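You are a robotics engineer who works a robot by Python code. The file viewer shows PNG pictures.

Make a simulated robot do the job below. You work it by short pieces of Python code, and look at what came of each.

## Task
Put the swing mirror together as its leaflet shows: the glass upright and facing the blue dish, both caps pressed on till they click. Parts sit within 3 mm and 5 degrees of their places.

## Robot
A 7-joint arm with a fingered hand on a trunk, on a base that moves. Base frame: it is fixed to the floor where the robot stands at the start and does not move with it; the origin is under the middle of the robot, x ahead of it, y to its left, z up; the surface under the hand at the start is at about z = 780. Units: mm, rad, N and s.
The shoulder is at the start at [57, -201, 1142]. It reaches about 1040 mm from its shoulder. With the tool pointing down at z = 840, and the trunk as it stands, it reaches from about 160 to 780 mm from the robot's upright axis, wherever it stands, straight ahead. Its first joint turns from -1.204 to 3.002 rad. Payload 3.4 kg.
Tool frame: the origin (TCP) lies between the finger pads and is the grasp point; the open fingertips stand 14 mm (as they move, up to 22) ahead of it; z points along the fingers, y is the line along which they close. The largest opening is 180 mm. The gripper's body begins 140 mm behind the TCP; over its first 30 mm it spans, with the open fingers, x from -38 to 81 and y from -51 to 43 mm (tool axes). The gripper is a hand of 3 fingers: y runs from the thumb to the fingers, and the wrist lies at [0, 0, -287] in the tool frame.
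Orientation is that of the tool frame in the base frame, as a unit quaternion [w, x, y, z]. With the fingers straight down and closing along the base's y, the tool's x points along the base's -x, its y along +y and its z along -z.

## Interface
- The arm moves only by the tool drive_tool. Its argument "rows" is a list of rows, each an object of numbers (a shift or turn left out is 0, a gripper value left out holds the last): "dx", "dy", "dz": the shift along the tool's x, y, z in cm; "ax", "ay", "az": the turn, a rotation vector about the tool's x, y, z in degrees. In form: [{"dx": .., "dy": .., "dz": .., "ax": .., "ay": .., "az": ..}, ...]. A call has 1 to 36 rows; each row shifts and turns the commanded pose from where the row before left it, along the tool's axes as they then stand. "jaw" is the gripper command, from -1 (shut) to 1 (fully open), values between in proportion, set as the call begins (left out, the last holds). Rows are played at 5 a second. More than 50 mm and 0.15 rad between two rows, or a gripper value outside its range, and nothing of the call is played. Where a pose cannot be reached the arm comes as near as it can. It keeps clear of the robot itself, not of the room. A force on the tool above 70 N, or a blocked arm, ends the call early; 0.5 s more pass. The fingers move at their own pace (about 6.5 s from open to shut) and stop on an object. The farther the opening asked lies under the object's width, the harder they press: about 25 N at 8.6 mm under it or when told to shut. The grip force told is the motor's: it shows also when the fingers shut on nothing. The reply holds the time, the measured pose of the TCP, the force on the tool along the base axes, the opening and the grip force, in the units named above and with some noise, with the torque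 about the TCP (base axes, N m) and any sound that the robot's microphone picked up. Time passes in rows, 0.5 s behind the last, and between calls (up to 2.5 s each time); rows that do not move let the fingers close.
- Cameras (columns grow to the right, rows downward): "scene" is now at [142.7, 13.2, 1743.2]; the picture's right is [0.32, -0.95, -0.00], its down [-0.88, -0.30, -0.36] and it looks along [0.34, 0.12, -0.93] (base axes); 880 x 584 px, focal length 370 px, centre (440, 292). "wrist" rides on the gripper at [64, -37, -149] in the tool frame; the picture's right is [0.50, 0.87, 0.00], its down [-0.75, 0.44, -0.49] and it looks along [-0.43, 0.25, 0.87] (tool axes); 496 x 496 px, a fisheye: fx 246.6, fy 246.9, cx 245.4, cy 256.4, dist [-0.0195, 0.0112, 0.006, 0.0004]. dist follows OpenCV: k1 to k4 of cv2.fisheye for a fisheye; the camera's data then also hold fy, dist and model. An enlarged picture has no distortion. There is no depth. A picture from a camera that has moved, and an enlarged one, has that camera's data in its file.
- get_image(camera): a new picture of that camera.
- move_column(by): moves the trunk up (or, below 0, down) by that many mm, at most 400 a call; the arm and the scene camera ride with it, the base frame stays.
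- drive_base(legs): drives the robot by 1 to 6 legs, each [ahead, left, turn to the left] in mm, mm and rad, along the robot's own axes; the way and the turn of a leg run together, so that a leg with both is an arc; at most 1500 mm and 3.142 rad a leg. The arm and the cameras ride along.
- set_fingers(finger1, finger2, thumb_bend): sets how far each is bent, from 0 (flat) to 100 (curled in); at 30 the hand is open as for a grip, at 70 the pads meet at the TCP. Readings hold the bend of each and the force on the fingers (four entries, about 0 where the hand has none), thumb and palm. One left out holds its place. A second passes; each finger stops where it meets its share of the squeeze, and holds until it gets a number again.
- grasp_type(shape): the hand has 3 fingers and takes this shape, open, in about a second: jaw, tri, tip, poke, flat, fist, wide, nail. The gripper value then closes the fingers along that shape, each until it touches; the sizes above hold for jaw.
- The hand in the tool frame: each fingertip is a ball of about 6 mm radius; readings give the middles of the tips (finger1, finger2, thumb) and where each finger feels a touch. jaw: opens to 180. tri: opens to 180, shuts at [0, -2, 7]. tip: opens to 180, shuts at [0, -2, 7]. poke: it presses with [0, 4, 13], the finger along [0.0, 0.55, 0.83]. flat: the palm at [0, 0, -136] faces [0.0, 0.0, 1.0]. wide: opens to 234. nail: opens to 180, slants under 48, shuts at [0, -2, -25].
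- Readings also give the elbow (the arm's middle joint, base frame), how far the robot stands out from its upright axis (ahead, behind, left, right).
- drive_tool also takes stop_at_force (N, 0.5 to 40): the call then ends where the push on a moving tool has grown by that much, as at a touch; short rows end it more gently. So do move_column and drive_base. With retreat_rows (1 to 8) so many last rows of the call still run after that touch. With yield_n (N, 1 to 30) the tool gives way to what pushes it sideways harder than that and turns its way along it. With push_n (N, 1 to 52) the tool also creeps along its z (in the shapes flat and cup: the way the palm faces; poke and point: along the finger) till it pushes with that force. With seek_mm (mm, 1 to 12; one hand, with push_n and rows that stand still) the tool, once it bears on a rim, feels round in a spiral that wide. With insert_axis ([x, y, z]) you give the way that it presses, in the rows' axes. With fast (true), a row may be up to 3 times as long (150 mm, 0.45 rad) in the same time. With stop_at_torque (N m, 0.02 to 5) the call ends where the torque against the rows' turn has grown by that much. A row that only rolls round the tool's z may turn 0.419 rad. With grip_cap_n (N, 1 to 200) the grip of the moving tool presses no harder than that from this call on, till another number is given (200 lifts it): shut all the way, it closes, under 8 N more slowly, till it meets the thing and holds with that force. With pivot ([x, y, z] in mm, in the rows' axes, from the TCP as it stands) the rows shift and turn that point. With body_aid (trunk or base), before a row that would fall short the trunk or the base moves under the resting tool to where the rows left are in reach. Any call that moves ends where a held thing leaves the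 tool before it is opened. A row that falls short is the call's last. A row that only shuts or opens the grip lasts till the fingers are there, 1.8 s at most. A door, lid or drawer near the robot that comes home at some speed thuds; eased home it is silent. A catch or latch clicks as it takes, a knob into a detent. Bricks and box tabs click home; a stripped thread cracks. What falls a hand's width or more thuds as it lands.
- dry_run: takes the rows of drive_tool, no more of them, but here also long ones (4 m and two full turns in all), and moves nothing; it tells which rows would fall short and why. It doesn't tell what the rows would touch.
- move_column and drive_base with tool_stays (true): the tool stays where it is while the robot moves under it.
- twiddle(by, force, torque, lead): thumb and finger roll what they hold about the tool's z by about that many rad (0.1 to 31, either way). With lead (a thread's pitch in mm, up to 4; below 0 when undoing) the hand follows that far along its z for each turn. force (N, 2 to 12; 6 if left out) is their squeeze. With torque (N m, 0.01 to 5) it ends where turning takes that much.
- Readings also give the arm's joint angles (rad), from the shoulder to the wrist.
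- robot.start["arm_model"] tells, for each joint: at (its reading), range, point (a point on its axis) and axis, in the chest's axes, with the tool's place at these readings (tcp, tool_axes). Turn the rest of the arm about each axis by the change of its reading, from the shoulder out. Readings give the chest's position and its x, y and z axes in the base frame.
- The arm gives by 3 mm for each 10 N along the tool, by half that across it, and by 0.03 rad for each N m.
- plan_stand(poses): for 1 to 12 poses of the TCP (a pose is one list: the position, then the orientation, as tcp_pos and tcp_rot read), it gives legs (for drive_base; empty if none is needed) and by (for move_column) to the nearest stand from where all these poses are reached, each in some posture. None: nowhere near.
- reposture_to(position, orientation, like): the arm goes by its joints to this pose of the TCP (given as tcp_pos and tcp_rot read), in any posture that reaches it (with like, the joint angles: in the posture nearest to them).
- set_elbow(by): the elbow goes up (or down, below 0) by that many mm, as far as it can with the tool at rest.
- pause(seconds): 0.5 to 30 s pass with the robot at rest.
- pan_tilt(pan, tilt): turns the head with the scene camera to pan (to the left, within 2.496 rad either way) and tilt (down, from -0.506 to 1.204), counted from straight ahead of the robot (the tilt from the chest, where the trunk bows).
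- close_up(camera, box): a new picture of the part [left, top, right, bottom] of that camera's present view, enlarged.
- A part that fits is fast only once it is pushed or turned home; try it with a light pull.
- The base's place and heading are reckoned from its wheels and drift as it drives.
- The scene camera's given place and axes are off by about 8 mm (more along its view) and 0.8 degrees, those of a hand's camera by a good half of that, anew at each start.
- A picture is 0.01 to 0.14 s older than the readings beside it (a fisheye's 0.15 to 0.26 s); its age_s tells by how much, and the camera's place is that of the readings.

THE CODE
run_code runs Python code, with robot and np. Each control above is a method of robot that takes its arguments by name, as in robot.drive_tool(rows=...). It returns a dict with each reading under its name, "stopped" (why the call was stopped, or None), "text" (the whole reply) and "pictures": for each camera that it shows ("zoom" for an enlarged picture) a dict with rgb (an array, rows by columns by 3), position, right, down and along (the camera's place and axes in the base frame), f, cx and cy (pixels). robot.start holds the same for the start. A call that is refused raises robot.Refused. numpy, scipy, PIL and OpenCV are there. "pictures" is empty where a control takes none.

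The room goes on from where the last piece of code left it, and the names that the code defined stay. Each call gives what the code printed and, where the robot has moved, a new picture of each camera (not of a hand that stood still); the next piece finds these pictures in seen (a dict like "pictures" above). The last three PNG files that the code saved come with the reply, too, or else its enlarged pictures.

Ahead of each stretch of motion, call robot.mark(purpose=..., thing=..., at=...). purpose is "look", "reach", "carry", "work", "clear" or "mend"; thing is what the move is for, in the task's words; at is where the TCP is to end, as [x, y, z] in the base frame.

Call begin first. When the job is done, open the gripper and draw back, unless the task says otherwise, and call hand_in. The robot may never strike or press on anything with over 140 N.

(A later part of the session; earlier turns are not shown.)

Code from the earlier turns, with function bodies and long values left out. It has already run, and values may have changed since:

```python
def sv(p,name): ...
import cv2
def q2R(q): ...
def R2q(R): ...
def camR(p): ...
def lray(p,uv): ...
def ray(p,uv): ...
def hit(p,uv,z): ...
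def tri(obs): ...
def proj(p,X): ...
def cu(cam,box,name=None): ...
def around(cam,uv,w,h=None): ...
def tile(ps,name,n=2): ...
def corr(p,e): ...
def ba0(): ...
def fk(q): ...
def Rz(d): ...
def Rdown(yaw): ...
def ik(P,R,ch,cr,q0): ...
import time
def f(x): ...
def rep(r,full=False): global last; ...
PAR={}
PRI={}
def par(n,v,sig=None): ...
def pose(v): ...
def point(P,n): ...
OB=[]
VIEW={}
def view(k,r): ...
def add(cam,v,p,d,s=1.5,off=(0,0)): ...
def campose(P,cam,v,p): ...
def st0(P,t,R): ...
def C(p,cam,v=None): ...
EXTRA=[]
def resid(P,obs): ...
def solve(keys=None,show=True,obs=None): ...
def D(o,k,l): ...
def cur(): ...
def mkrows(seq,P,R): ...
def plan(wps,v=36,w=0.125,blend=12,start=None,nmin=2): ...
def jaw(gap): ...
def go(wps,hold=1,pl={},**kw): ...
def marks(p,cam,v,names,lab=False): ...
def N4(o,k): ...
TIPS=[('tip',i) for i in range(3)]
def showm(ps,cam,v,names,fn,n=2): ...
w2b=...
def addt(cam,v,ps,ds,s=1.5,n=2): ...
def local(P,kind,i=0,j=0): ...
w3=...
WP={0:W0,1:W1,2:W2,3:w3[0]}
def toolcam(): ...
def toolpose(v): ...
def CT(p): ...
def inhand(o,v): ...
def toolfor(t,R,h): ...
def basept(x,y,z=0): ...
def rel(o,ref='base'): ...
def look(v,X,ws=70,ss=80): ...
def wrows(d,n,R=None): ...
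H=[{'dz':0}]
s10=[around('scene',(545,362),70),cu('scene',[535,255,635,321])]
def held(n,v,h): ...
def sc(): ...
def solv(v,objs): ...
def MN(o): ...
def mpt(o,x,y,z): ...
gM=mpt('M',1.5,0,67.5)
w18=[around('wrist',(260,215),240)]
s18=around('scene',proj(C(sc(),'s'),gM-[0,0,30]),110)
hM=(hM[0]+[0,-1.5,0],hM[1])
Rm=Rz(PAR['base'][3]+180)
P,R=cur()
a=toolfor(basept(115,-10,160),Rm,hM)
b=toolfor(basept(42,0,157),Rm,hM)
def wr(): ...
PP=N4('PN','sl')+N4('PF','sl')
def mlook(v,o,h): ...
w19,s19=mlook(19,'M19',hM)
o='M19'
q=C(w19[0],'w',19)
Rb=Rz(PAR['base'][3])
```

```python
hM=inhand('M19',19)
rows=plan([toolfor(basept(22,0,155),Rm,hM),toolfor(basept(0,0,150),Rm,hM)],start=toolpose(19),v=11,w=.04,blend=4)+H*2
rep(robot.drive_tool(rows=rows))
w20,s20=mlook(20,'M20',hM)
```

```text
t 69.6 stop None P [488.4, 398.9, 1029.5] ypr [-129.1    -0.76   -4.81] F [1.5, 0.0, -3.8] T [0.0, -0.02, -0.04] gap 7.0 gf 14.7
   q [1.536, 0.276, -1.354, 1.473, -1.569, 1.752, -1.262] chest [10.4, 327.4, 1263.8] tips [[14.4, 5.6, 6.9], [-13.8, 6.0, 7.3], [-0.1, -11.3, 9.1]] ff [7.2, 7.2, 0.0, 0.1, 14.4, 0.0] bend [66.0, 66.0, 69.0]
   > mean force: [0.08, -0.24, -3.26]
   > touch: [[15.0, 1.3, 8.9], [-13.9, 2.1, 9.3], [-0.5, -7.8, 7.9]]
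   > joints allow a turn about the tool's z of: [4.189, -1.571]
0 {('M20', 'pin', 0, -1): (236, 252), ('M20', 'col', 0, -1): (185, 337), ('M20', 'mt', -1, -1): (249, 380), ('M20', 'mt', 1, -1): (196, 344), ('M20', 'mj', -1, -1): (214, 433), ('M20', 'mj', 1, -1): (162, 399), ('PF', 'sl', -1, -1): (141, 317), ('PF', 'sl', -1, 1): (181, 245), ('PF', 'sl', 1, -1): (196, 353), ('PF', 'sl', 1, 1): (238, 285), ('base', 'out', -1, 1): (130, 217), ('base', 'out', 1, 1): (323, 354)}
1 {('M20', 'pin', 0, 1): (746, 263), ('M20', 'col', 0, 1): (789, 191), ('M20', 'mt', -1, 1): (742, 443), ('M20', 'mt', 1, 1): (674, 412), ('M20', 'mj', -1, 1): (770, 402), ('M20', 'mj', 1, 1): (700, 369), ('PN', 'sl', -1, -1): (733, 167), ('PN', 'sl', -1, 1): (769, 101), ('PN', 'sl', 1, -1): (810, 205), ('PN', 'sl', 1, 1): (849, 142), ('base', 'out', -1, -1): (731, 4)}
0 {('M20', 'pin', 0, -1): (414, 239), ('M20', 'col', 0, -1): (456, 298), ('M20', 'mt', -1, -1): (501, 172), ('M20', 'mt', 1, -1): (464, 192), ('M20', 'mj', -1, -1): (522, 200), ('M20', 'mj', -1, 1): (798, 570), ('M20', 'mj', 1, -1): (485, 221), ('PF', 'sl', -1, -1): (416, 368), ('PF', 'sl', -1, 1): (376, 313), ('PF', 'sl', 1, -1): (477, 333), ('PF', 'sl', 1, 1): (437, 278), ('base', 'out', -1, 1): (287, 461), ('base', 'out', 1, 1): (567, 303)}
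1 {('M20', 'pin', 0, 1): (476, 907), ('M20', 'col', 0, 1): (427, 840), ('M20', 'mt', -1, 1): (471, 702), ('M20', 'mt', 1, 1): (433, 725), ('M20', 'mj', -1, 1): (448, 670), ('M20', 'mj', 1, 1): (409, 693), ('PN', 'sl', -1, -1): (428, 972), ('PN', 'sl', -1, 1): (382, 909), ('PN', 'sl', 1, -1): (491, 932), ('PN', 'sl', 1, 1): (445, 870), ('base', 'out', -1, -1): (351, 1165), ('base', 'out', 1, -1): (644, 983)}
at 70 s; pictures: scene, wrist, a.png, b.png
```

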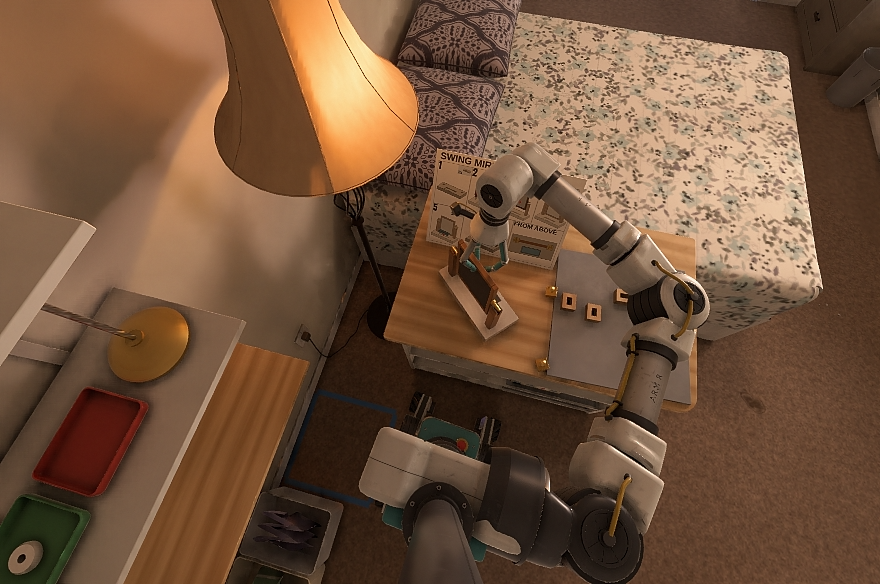

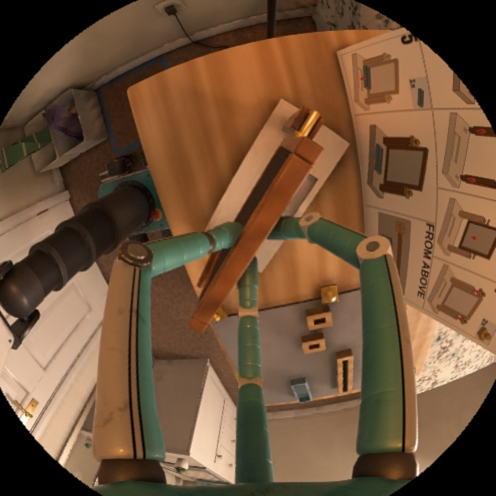

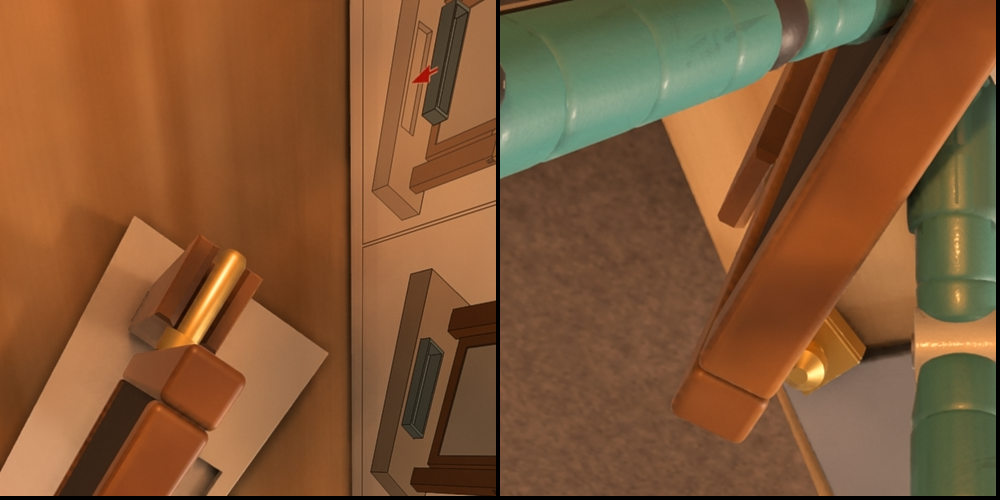

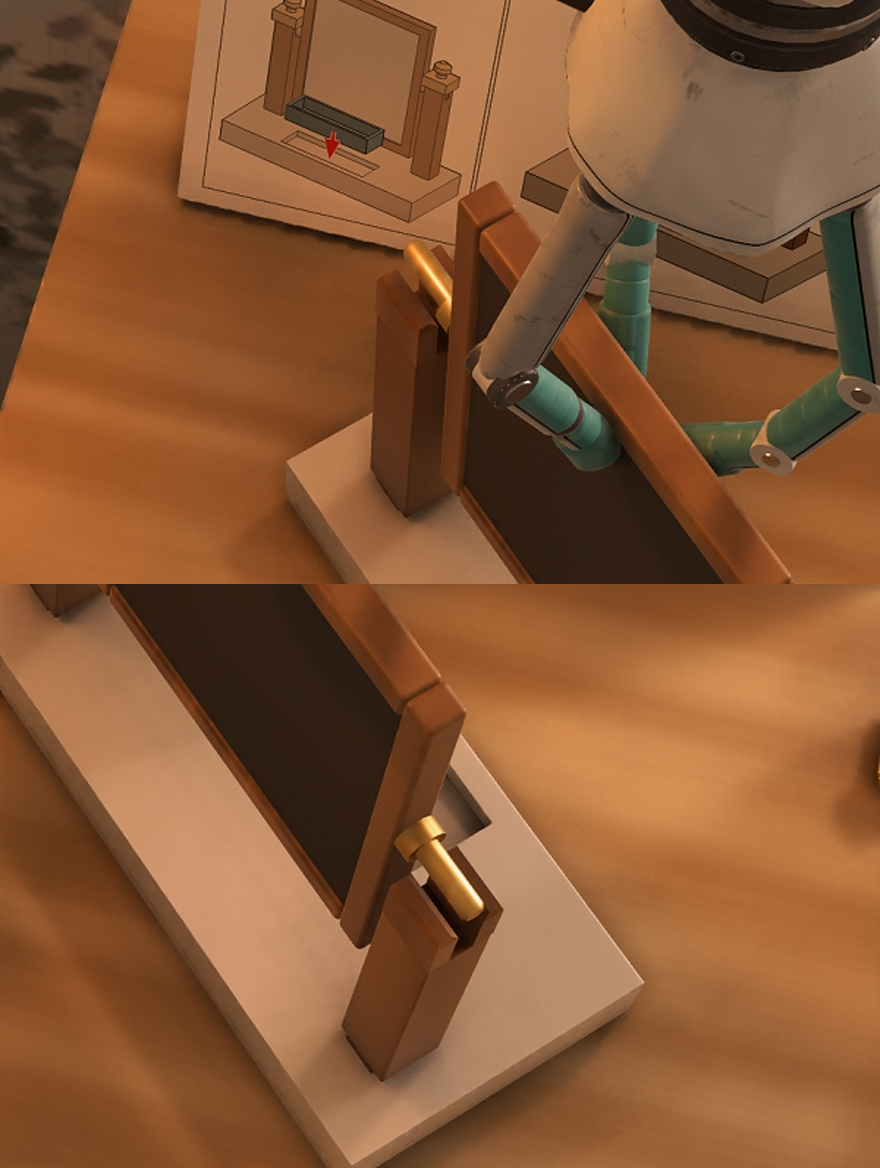

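```python
o='M20'
addt('w',20,w20,[{(o,'pin',0,-1):(236,255),**D(o,'mt',{(-1,-1):(245,379),(1,-1):(194,344)}),**D(o,'mj',{(-1,-1):(210,432),(1,-1):(159,398)}),**D('base','out',{(-1,1):(133,215),(1,1):(329,353)})},
 {**D(o,'mt',{(-1,1):(740,444),(1,1):(672,411)}),**D(o,'mj',{(-1,1):(769,401),(1,1):(697,367)})}],2)
addt('s',20,s20,[{(o,'pin',0,-1):(412,246),**D(o,'mt',{(-1,-1):(495,180),(1,-1):(458,200)}),**D(o,'mj',{(-1,-1):(517,209),(1,-1):(480,231)}),**D('PF','sl',{(-1,-1):(414,369),(-1,1):(374,313)}),**D('base','out',{(-1,1):(286,462)})},
 {(o,'pin',0,1):(474,914),(o,'col',0,1):(424,845),**D(o,'mt',{(-1,1):(467,712),(1,1):(429,736)}),**D(o,'mj',{(-1,1):(443,680),(1,1):(404,703)}),**D('PN','sl',{(-1,-1):(427,971),(-1,1):(381,908),(1,-1):(491,932)}),**D('base','out',{(1,-1):(644,983)})}],n=1)
PRI['w20']=PRI['w13'];solv(20,[o]);print(rel(o),PAR['w20'])
hM=inhand(o,20)
a=toolfor(basept(0,0.1,145),Rm,hM)
rows=plan([a],start=toolpose(20),v=8,nmin=3)+plan([toolfor(basept(0,0.1,115.5),Rm,hM)],start=a,v=4.5)
rep(robot.drive_tool(rows=rows,stop_at_force=4));print(toolfor(basept(0,0,119.3),Rm,hM)[0],toolpose(20)[0]-VIEW[20][0])
w21,s21=mlook(21,'M21',hM)
```

```text
cost 9.8 n 58 bad []
M20 [484.83 399.52 962.07 141.19  -0.56  -0.36] +- [0.43 0.27 0.7  0.09 0.2  0.17]
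(array([  0.01,  -0.13, 150.84]), array([-179.82,   -0.67,    0.07])) [-1.82 -0.2   0.79  0.   -0.    0.  ]
t 72.6 stop stopped in row 12: the force on the tool changed by as much as was asked; the commanded pose now lies on the row's line, as far along as the tool got P [489.0, 398.8, 998.9] ypr [-129.     -0.51   -5.32] F [0.9, 0.3, -1.8] T [0.0, 0.03, -0.04] gap 7.0 gf 14.5
   q [1.492, 0.288, -1.375, 1.48, -1.599, 1.71, -1.274] chest [10.1, 327.4, 1263.7] tips [[13.0, 4.2, 5.5], [-14.5, 4.8, 7.5], [-0.1, -11.3, 9.1]] ff [7.3, 7.3, 0.0, 0.0, 14.6, 0.1] bend [67.0, 67.0, 69.0]
   > touch: [[13.2, 1.4, 8.4], [-13.9, 1.2, 9.1], [0.3, -8.8, 9.3]]
   > joints allow a turn about the tool's z of: [4.189, -1.571]
   > stopped in row 12: the force on the tool changed by as much as was asked; the commanded pose now lies on the row's line, as far along as the tool got
[487.24 398.84 997.52] [-1.89  0.27 -0.41]
0 {('M21', 'pin', 0, -1): (226, 262), ('M21', 'col', 0, -1): (175, 345), ('M21', 'mt', -1, -1): (235, 386), ('M21', 'mt', 1, -1): (182, 350), ('M21', 'mj', -1, -1): (200, 438), ('M21', 'mj', 1, -1): (149, 405), ('PF', 'sl', -1, -1): (140, 315), ('PF', 'sl', -1, 1): (185, 233), ('PF', 'sl', 1, -1): (201, 356), ('PF', 'sl', 1, 1): (249, 278), ('base', 'out', -1, 1): (125, 212), ('base', 'out', 1, 1): (333, 359)}
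1 {('M21', 'pin', 0, 1): (766, 221), ('M21', 'col', 0, 1): (808, 150), ('M21', 'mt', -1, 1): (758, 396), ('M21', 'mt', 1, 1): (691, 365), ('M21', 'mj', -1, 1): (785, 356), ('M21', 'mj', 1, 1): (716, 323), ('PN', 'sl', -1, -1): (720, 188), ('PN', 'sl', -1, 1): (759, 118), ('PN', 'sl', 1, -1): (804, 229), ('PN', 'sl', 1, 1): (846, 162), ('base', 'out', -1, -1): (728, 0)}
0 {('M21', 'pin', 0, -1): (415, 263), ('M21', 'col', 0, -1): (457, 321), ('M21', 'mt', -1, -1): (499, 203), ('M21', 'mt', 1, -1): (463, 224), ('M21', 'mj', -1, -1): (520, 232), ('M21', 'mj', 1, -1): (484, 252), ('PF', 'sl', -1, -1): (416, 345), ('PF', 'sl', -1, 1): (375, 289), ('PF', 'sl', 1, -1): (477, 310), ('PF', 'sl', 1, 1): (437, 255), ('base', 'out', -1, 1): (287, 437), ('base', 'out', 1, 1): (567, 280)}
1 {('M21', 'pin', 0, 1): (471, 924), ('M21', 'col', 0, 1): (423, 859), ('M21', 'mt', -1, 1): (465, 730), ('M21', 'mt', 1, 1): (428, 753), ('M21', 'mj', -1, 1): (442, 699), ('M21', 'mj', 1, 1): (405, 721), ('PN', 'sl', -1, -1): (433, 953), ('PN', 'sl', -1, 1): (387, 890), ('PN', 'sl', 1, -1): (496, 913), ('PN', 'sl', 1, 1): (450, 851), ('base', 'out', -1, -1): (357, 1146), ('base', 'out', 1, -1): (649, 964)}
at 73 s; pictures: scene, wrist, a.png, b.png
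```

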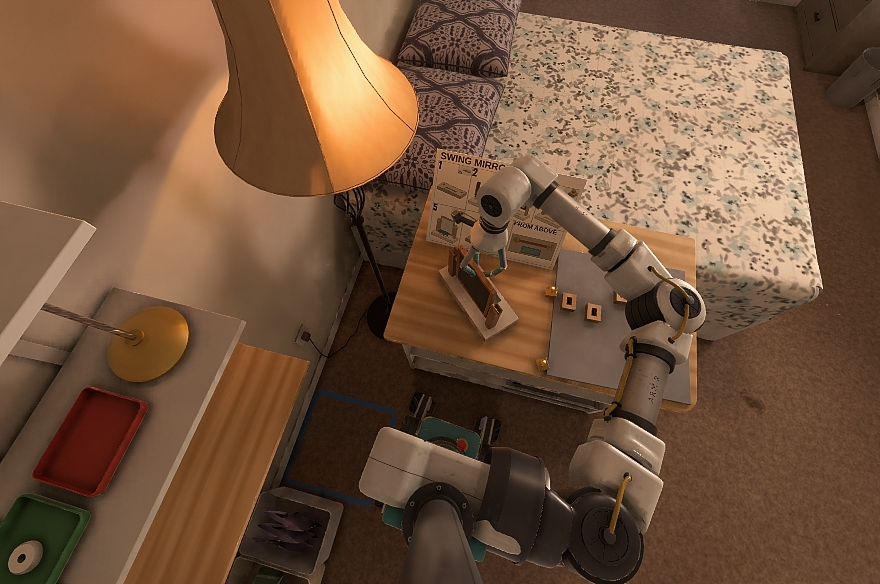

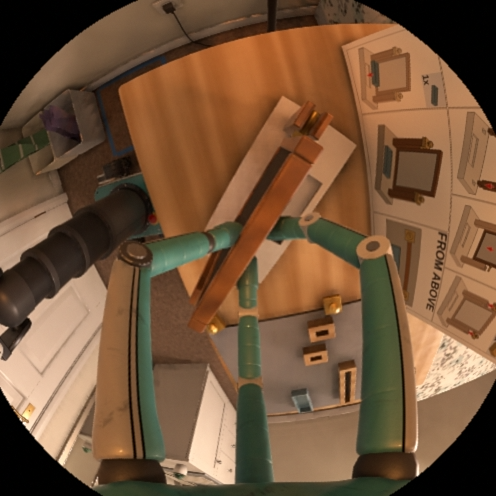

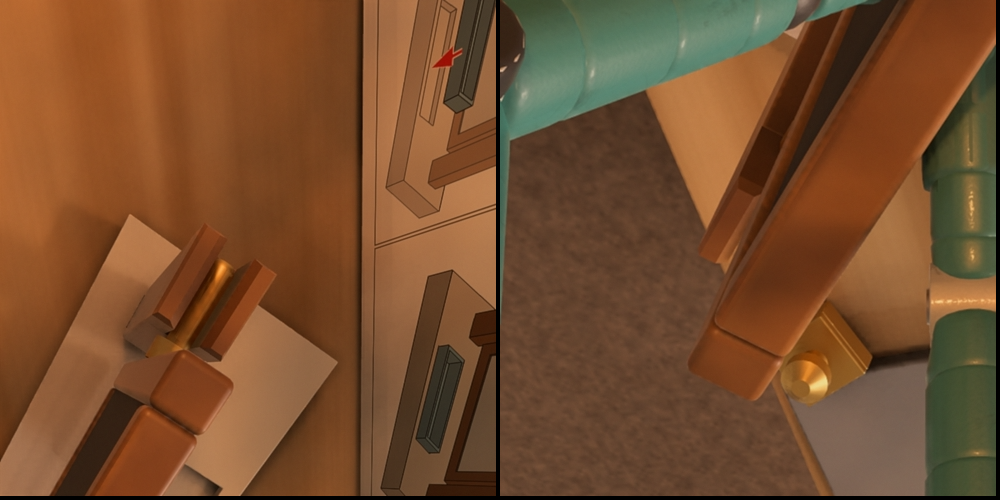

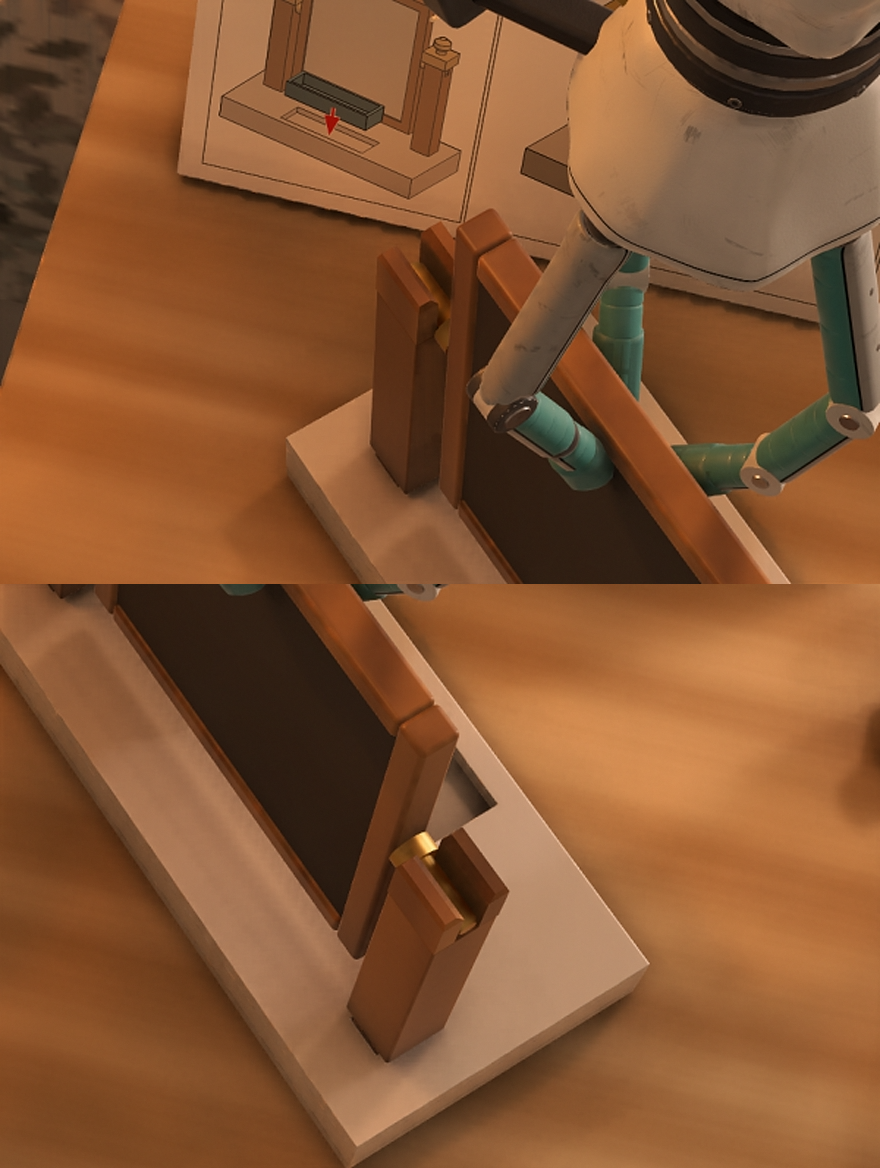

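```python
par('c1b',[362,147,800,25,0,-15],[99,99,99,99,20,20])
add('s',10,s10[0],{('c1b','knob'):(400,291),**D('c1b','ct',{(1,1):(312,262),(1,-1):(450,234),(-1,-1):(488,366),(-1,1):(347,395)})},2)
solve(['c1b'],obs=[o for o in OB if o[3][0]=='c1b'])
def CN(o): return N4(o,'ct')+[(o,'knob')]
PAR['c1b'][:3]=hit(C(s10[0],'s',10),(400,314),799)
w21c=[around('wrist',(213,328),45),around('wrist',(333,305),45)];showm(w21c,'w',21,CN('c1b')+CN('c2b'),'a.png')
s21c=[around('scene',(543,364),60),around('scene',(551,291),60)];showm(s21c,'s',21,CN('c1b')+CN('c2b'),'b.png',1)
# knob profile overlay on earlier side views
def prof(p,cam,v,o,pr,box,z=5):
    im=cv2.resize(np.ascontiguousarray(p['rgb'][box[1]:box[3],box[0]:box[2]]),None,fx=z,fy=z,interpolation=cv2.INTER_CUBIC);q=C(p,cam,v)
    for r_,h_ in pr:
        for a in np.linspace(0,2*np.pi,25):
            uv=(proj(q,mpt(o,r_*np.cos(a),r_*np.sin(a),h_))-box[:2])*z;cv2.circle(im,(int(uv[0]),int(uv[1])),1,(0,0,255),-1)
    for i in(-1,1):
        for j in(-1,1):
            uv=(proj(q,mpt(o,i*15.8,j*15.8,-14))-box[:2])*z;cv2.circle(im,(int(uv[0]),int(uv[1])),2,(0,255,0),-1)
    return im
pr=[(4,21),(9.5,16.5),(9.5,11),(4.5,0)]
tile([prof(w3[3],'w',3,'c2',pr,[195,95,315,215],4),prof(w2b[2],'w',2,'c1',pr,[120,130,360,370],2)],'c.png')
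```

```text
cost 0.4 n 10 bad []
c1b [361.35 148.14 803.73  27.76  -1.61 -13.52] +- [ 3.01  2.06 10.76  0.62  1.29  1.23]
0 {('c1b', 'ct', -1, -1): (249, 291), ('c1b', 'ct', -1, 1): (176, 197), ('c1b', 'ct', 1, -1): (343, 235), ('c1b', 'ct', 1, 1): (270, 139), ('c1b', 'knob'): (235, 261)}
1 {('c2b', 'ct', -1, -1): (667, 307), ('c2b', 'ct', -1, 1): (644, 180), ('c2b', 'ct', 1, -1): (807, 287), ('c2b', 'ct', 1, 1): (784, 158), ('c2b', 'knob'): (745, 269)}
0 {('c1b', 'ct', -1, -1): (533, 355), ('c1b', 'ct', -1, 1): (371, 387), ('c1b', 'ct', 1, -1): (489, 199), ('c1b', 'ct', 1, 1): (329, 232), ('c1b', 'knob'): (432, 266)}
1 {('c2b', 'ct', -1, -1): (512, 952), ('c2b', 'ct', -1, 1): (357, 937), ('c2b', 'ct', 1, -1): (530, 818), ('c2b', 'ct', 1, 1): (377, 805), ('c2b', 'knob'): (439, 833)}
at 73 s; pictures: a.png, b.png, c.png
```

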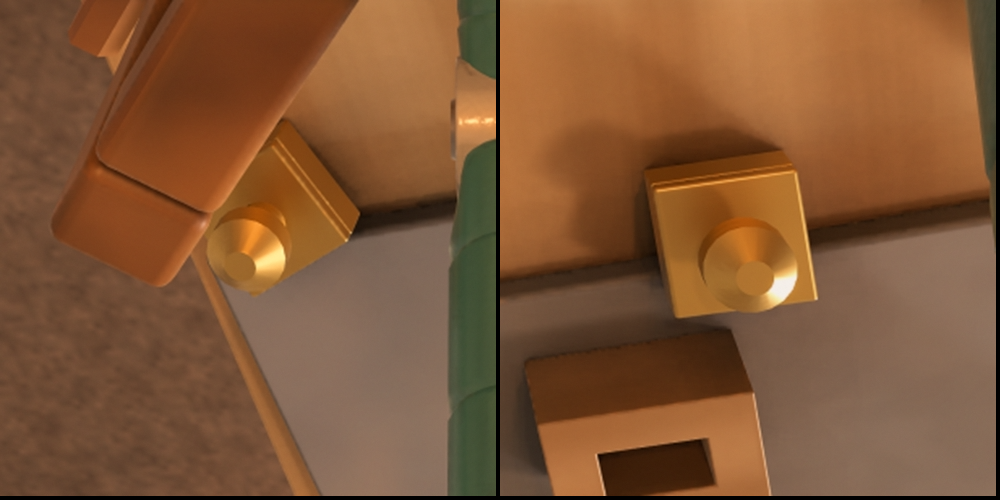

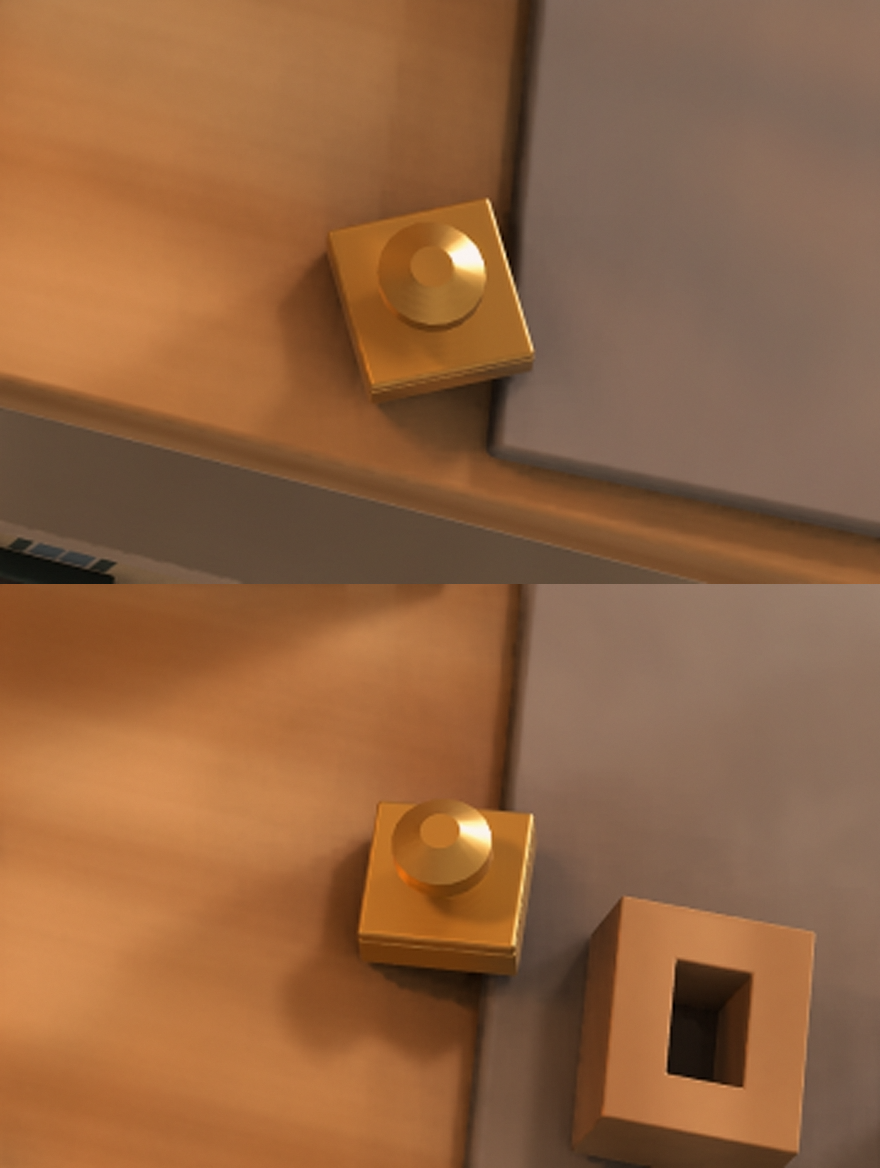

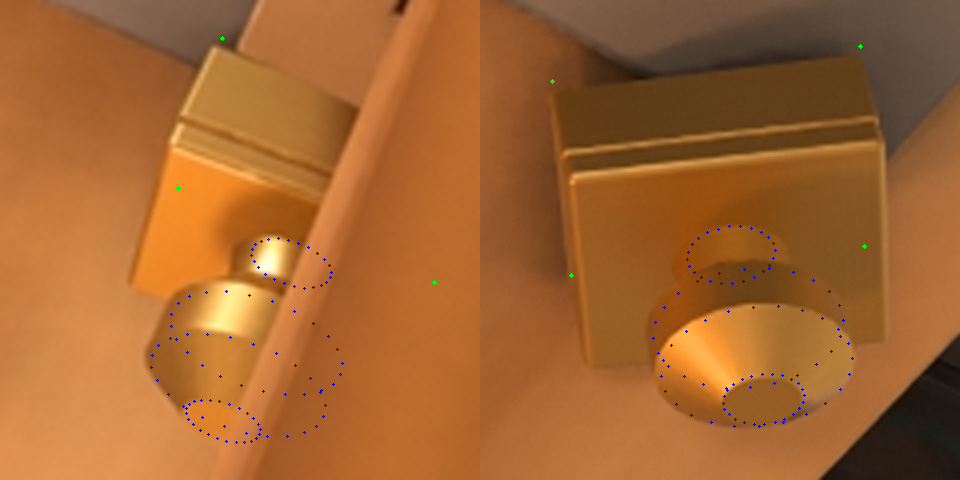

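```python
addt('w',21,w21c,[{('c1b','knob'):(241,268),**D('c1b','ct',{(1,-1):(349,241),(1,1):(274,145)})},{('c2b','knob'):(756,278),**D('c2b','ct',{(-1,-1):(677,317),(-1,1):(654,187),(1,-1):(817,299),(1,1):(795,169)})}],2)
add('w',21,w21[0],D('base','out',{(-1,1):(129,213),(1,1):(338,361)}))
addt('s',21,s21c,[{('c1b','knob'):(432,266),**D('c1b','ct',{(-1,-1):(534,356),(-1,1):(369,389),(1,-1):(488,198),(1,1):(328,233)})},{('c2b','knob'):(439,832),**D('c2b','ct',{(-1,-1):(513,949),(-1,1):(358,934),(1,-1):(532,814),(1,1):(378,802)})}],2,n=1)
add('s',21,s21[1],D('base','out',{(-1,-1):(357,1146),(1,-1):(649,964)}),off=(0,584))
for k in list(PRI):
    if k[0]=='w' and k[1:].isdigit() and k!='w0': PRI[k]=(np.zeros(6),np.array([.7,.7,.7,.0015,.0015,.0015]))
t0=time.time();solve(show=['w','s','base','c1b','c2b','csh','PN','PF','dish2']);print(time.time()-t0)
def captool(o,dyaw,z):
    t,R=pose(PAR[o]);return t+R[:,2]*z,R@Rdown(dyaw)
g=captool('c1b',120,15.5);pre=captool('c1b',120,52)
P,R=cur()
robot.mark(purpose='clear',thing='mirror',at=[float(P[0]),float(P[1]),1045])
rep(robot.drive_tool(rows=wrows([0,0,-0.8],1)+H*3,jaw=jaw(80)))
if last['finger_gap']>60:
    robot.mark(purpose='reach',thing='first cap',at=g[0].tolist())
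    P,R=cur()
    go([(P+[-2,1,58],R),([440,245,1030],185),pre],hold=2,pl=dict(blend=10,v=34))
    view(22,last);WP[22]=wr();w22=[around('wrist',proj(C(WP[22],'w'),mpt('c1b',0,0,8)),70)];showm(w22,'w',22,CN('c1b'),'a.png',1)
    par('MS',np.r_[basept(0,0,119.3),PAR['base'][3]+180,0,0])
    s22=[around('scene',proj(C(sc(),'s'),basept(0,j*90,120)),100) for j in(1,-1)];showm(s22,'s',22,MN('MS')+PP+N4('base','out'),'b.png',1)
```

```text
code15:67: RuntimeWarning: invalid value encountered in sqrt
  PAR.update({k:v.copy() for k,v in un(s.x).items()});sd=np.sqrt(np.diag(np.linalg.pinv(s.jac.T@s.jac)))
cost 167.4 n 984 bad [('w', 0, ('A', 'sh', -1, 1), [4.6, 1.5]), ('w', 1, ('B', 'sl', 1, 1), [-2.1, 6.0]), ('w', 3, ('base', 'rec', -1, -1), [0.8, 3.6])]
s [ -1.63 -13.18  13.53   1.14  -0.02  -0.12] +- [1.16 1.37 1.28 0.07 0.06 0.08]
w [-1.8  -1.19  0.92  0.17 -0.32  0.42] +- [0.39 0.4  0.6  0.06 0.06 0.07]
base [485.45 399.76 810.89 -39.01] +- [0.33 0.33 0.69 0.08]
csh [15.63 15.72 21.05] +- [0.07 0.07 0.35]
c2b [593.53 172.7  798.72   4.72  -1.86 -18.45] +- [0.45 0.44 0.82 0.38 0.64 0.63]
dish2 [ 534.5  -170.89  809.38   10.32] +- [0.76 0.76 0.6  0.21]
PN [422.64 322.03 811.28 -38.64   0.35  -0.08] +- [0.49 0.43 0.5  0.53 0.2  0.18]
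PF [548.3  477.6  811.21 -38.86  -0.14  -0.2 ] +- [0.55 0.47 0.48 0.59 0.21 0.19]
c1b [362.98 147.35 798.48  27.94  -1.4  -13.08] +- [0.5  0.51 1.06 0.38 0.81 0.73]
43.045862674713135
t 74.7 stop None P [489.5, 398.0, 999.1] ypr [-129.     -0.51   -5.32] F [0.2, 0.2, 0.3] T [0.01, 0.01, -0.02] gap 80.0 gf 0.1
   q [1.491, 0.288, -1.375, 1.482, -1.6, 1.709, -1.272] chest [10.4, 327.1, 1263.5] tips [[40.6, 23.0, 7.4], [-39.4, 22.9, 7.8], [0.2, -46.2, 7.6]] ff [0.0, 0.0, 0.0, 0.1, 0.0, 0.1] bend [52.0, 52.0, 52.0]
   > mean force: [-0.32, 0.2, -0.19]
   > joints allow a turn about the tool's z of: [4.363, -1.571]
19 rows
t 78.6 stop None P [360.3, 159.5, 849.8] ypr [148.81   7.83  10.48] F [0.3, -0.3, -0.4] T [0.02, -0.01, -0.02] gap 80.0 gf 0.1
   q [1.339, 0.791, -1.634, 2.119, -1.93, 1.679, 0.339] chest [9.2, 324.6, 1262.0] tips [[40.6, 23.0, 7.4], [-39.4, 22.9, 7.8], [0.2, -46.2, 7.6]] ff [0.0, 0.1, 0.1, 0.0, 0.0, 0.0] bend [52.0, 52.0, 52.0]
   > mean force: [-0.39, 0.17, 0.35]
   > joints allow a turn about the tool's z of: [2.793, -3.316]
0 {('c1b', 'ct', -1, -1): (417, 273), ('c1b', 'ct', -1, 1): (203, 387), ('c1b', 'ct', 1, -1): (295, 59), ('c1b', 'ct', 1, 1): (72, 189), ('c1b', 'knob'): (248, 296)}
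0 {('MS', 'pin', 0, -1): (405, 244), ('MS', 'col', 0, -1): (448, 303), ('MS', 'mt', -1, -1): (487, 183), ('MS', 'mt', 1, -1): (451, 203), ('MS', 'mj', -1, -1): (508, 211), ('MS', 'mj', -1, 1): (773, 571), ('MS', 'mj', 1, -1): (472, 231), ('PF', 'sl', -1, -1): (410, 320), ('PF', 'sl', -1, 1): (370, 264), ('PF', 'sl', 1, -1): (472, 285), ('PF', 'sl', 1, 1): (431, 229), ('base', 'out', -1, 1): (283, 413), ('base', 'out', 1, 1): (563, 255)}
1 {('MS', 'pin', 0, 1): (479, 932), ('MS', 'col', 0, 1): (431, 865), ('MS', 'mt', -1, 1): (473, 737), ('MS', 'mt', 1, 1): (436, 759), ('MS', 'mj', -1, 1): (450, 706), ('MS', 'mj', 1, 1): (413, 728), ('PN', 'sl', -1, -1): (449, 955), ('PN', 'sl', -1, 1): (403, 892), ('PN', 'sl', 1, -1): (512, 916), ('PN', 'sl', 1, 1): (466, 853), ('base', 'out', -1, -1): (373, 1150), ('base', 'out', 1, -1): (666, 968)}
at 79 s; pictures: scene, wrist, a.png, b.png
```

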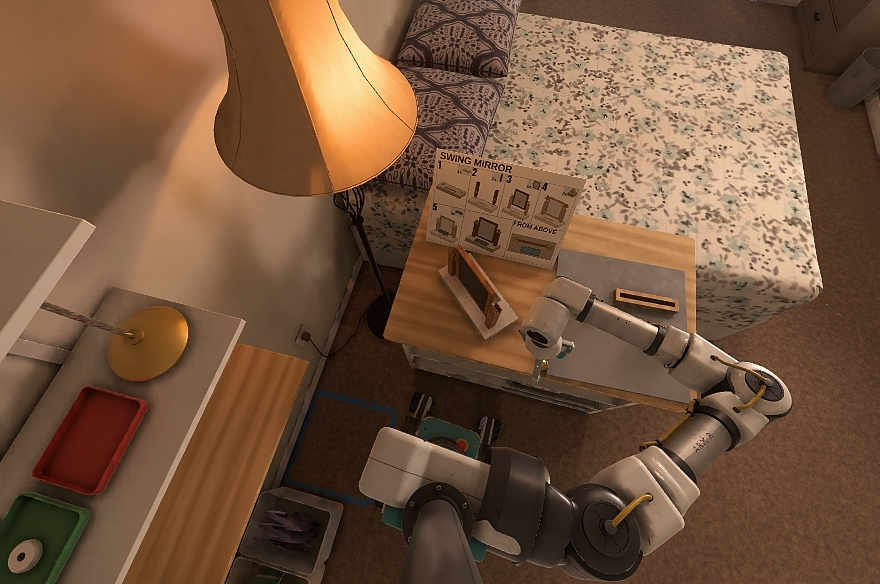

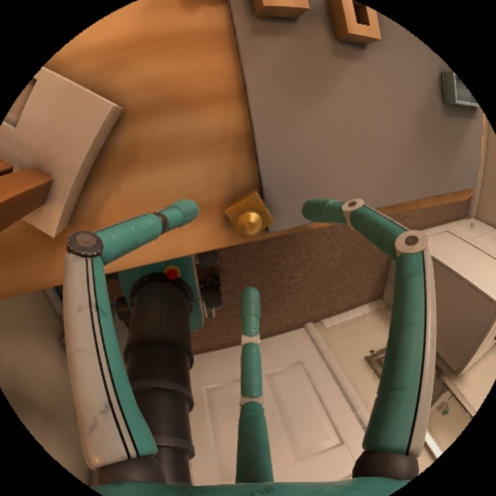

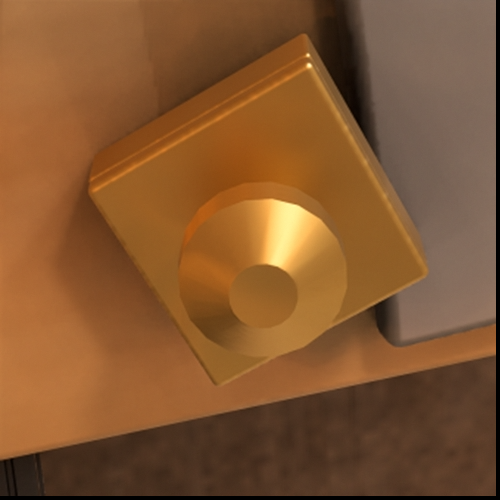

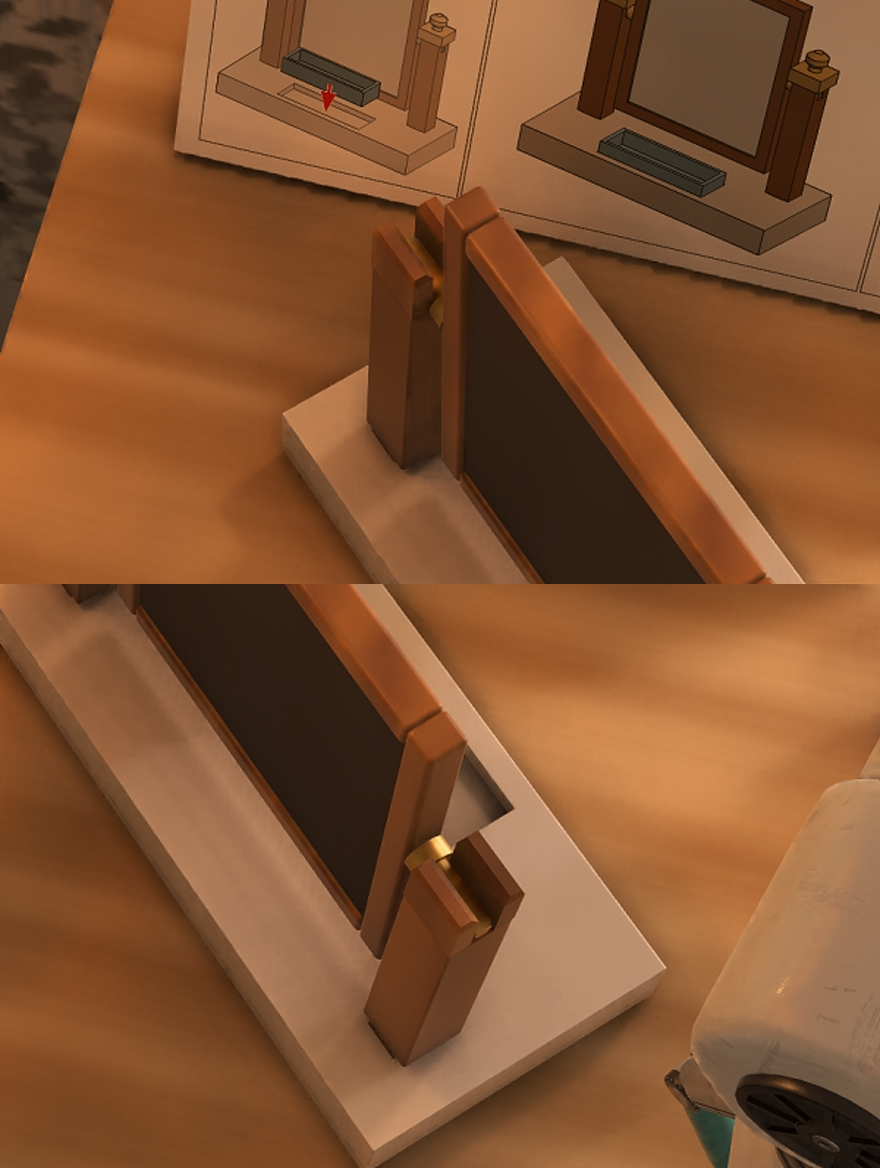

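```python
import warnings;warnings.filterwarnings('ignore')
WPRI=(np.zeros(6),np.array([1.,1.,.8,.0015,.0015,.0015]))
add('w',22,w22[0],{('c1b','knob'):(263,296),**D('c1b','ct',{(-1,-1):(428,274),(-1,1):(216,387),(1,-1):(310,64),(1,1):(89,193)})},2);PRI['w22']=WPRI
o='MS'
addt('s',22,s22,[{**D(o,'mt',{(-1,-1):(480,185),(1,-1):(444,205)}),**D(o,'mj',{(-1,-1):(501,213),(1,-1):(465,234)}),**D('base','out',{(-1,1):(282,413),(1,1):(562,256)})},{**D(o,'mt',{(-1,1):(466,741),(1,1):(429,764)}),**D(o,'mj',{(-1,1):(443,710),(1,1):(406,733)}),**D('base','out',{(-1,-1):(373,1150),(1,-1):(666,968)})}],n=1)
EXTRA.append(lambda P:np.r_[(Rz(39.01)@(P['MS'][:3]-basept(0,0,119.4)))/[.7,2,.4]])
solve(['c1b','w22','MS','s22'],obs=[o for o in OB if o[3][0]=='c1b' or o[1]==22]);print(rel('MS'),inhand('c1b',22))
g=captool('c1b',120,15.8)
rep(robot.drive_tool(rows=plan([g],start=toolpose(22),v=10)+H,jaw=jaw(44),stop_at_force=3))
view(23,last);WP[23]=wr();w23=[around('wrist',(250,238),110)];showm(w23,'w',23,CN('c1b')+TIPS,'a.png',1)
def ideal(p,z,yaw):
    q=CT(p);Rr=Rdown(yaw).T
    return {k:proj(q,np.array([0,0,z])+Rr@np.array(local(PAR,*k[1:]))).round().tolist() for k in CN('c')}
print(ideal(w23[0],15.8,120))
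```

```text
cost 6.0 n 60 bad []
c1b [362.99 147.29 798.31  27.9   -1.31 -13.  ] +- [0.16 0.16 0.4  0.26 0.53 0.47]
MS [486.09 400.55 930.31 141.16  -1.61  -0.47] +- [0.67 0.64 0.4  0.17 0.47 0.45]
(array([  0.  ,   1.01, 119.42]), array([-179.82,   -1.54,    0.65])) (array([ 1.33,  0.35, 53.13]), array([[ 0.5 , -0.87,  0.  ],
       [-0.87, -0.5 ,  0.  ],
       [-0.  , -0.  , -1.  ]]))
t 80.7 stop None P [362.4, 148.7, 813.5] ypr [148.81   7.83  10.48] F [0.1, -0.4, 0.3] T [0.02, 0.03, -0.01] gap 43.4 gf 0.0
   q [1.286, 0.806, -1.667, 2.082, -2.002, 1.621, 0.307] chest [9.1, 324.5, 1262.0] tips [[23.9, 13.7, 6.7], [-24.0, 14.1, 7.4], [0.3, -27.6, 7.6]] ff [0.0, 0.0, 0.0, 0.0, 0.0, 0.0] bend [60.0, 60.0, 60.0]
   > joints allow a turn about the tool's z of: [2.967, -3.491]
0 {('c1b', 'ct', -1, -1): (356, 276), ('c1b', 'ct', -1, 1): (200, 356), ('c1b', 'ct', 1, -1): (267, 125), ('c1b', 'ct', 1, 1): (103, 218), ('c1b', 'knob'): (232, 305), ('tip', 0): (397, 188), ('tip', 1): (246, 411), ('tip', 2): (93, 188)}
{('c', 'ct', -1, -1): [367.0, 276.0], ('c', 'ct', -1, 1): [210.0, 356.0], ('c', 'ct', 1, -1): [278.0, 124.0], ('c', 'ct', 1, 1): [113.0, 216.0], ('c', 'knob'): [244.0, 304.0]}
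at 81 s; pictures: scene, wrist, a.png
```

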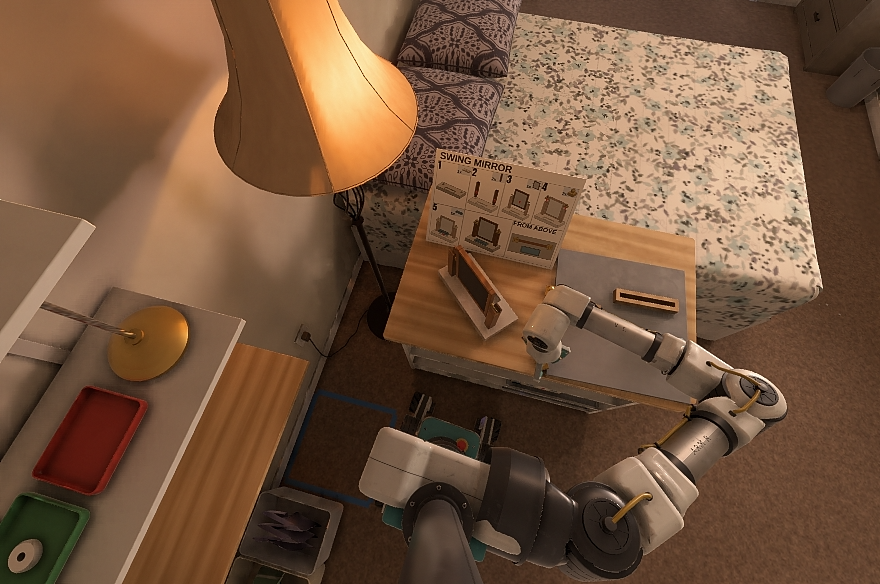

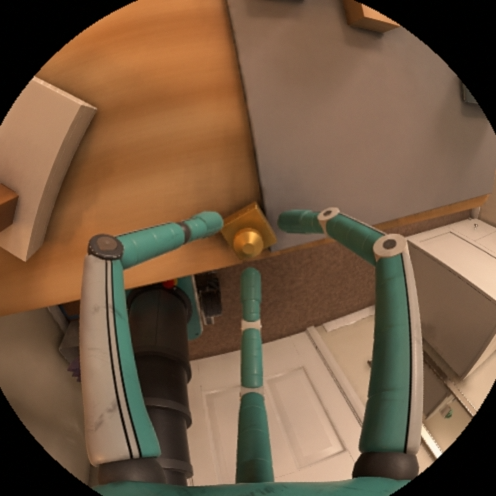

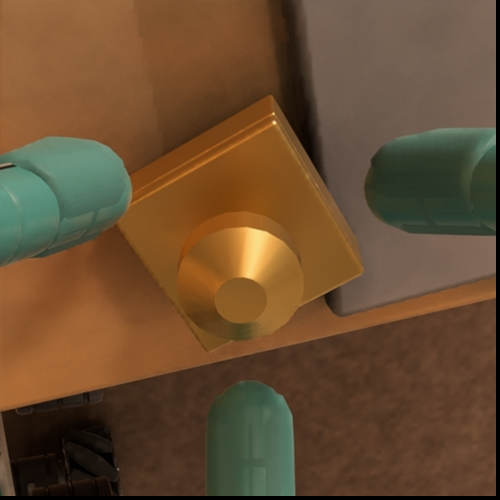

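```python
rep(robot.set_fingers(finger1=69,finger2=69,thumb_bend=69))
view(24,last);WP[24]=wr();w24=[around('wrist',(250,238),110)];showm(w24,'w',24,CN('c1b')+TIPS,'a.png',1)
```

```text
t 82.0 stop None P [362.3, 150.2, 813.8] ypr [148.82   7.86  10.59] F [0.5, 0.8, 2.6] T [-0.04, 0.0, 0.04] gap 7.3 gf 19.4
   q [1.286, 0.806, -1.667, 2.082, -2.0, 1.623, 0.307] chest [8.9, 324.8, 1262.0] tips [[11.3, 7.4, 9.6], [-11.8, 7.2, 8.8], [0.7, -10.3, 8.8]] ff [12.2, 11.7, 0.0, 0.0, 15.9, 0.0] bend [66.0, 66.0, 69.0]
   > mean force: [0.18, 0.39, 0.99]
   > touch: [[9.9, 5.3, 11.4], [-10.6, 6.4, 11.0], [0.2, -9.5, 8.5]]
0 {('c1b', 'ct', -1, -1): (361, 274), ('c1b', 'ct', -1, 1): (204, 354), ('c1b', 'ct', 1, -1): (272, 121), ('c1b', 'ct', 1, 1): (107, 214), ('c1b', 'knob'): (238, 302), ('tip', 0): (316, 227), ('tip', 1): (243, 338), ('tip', 2): (187, 232)}
at 82 s; pictures: scene, wrist, a.png
```

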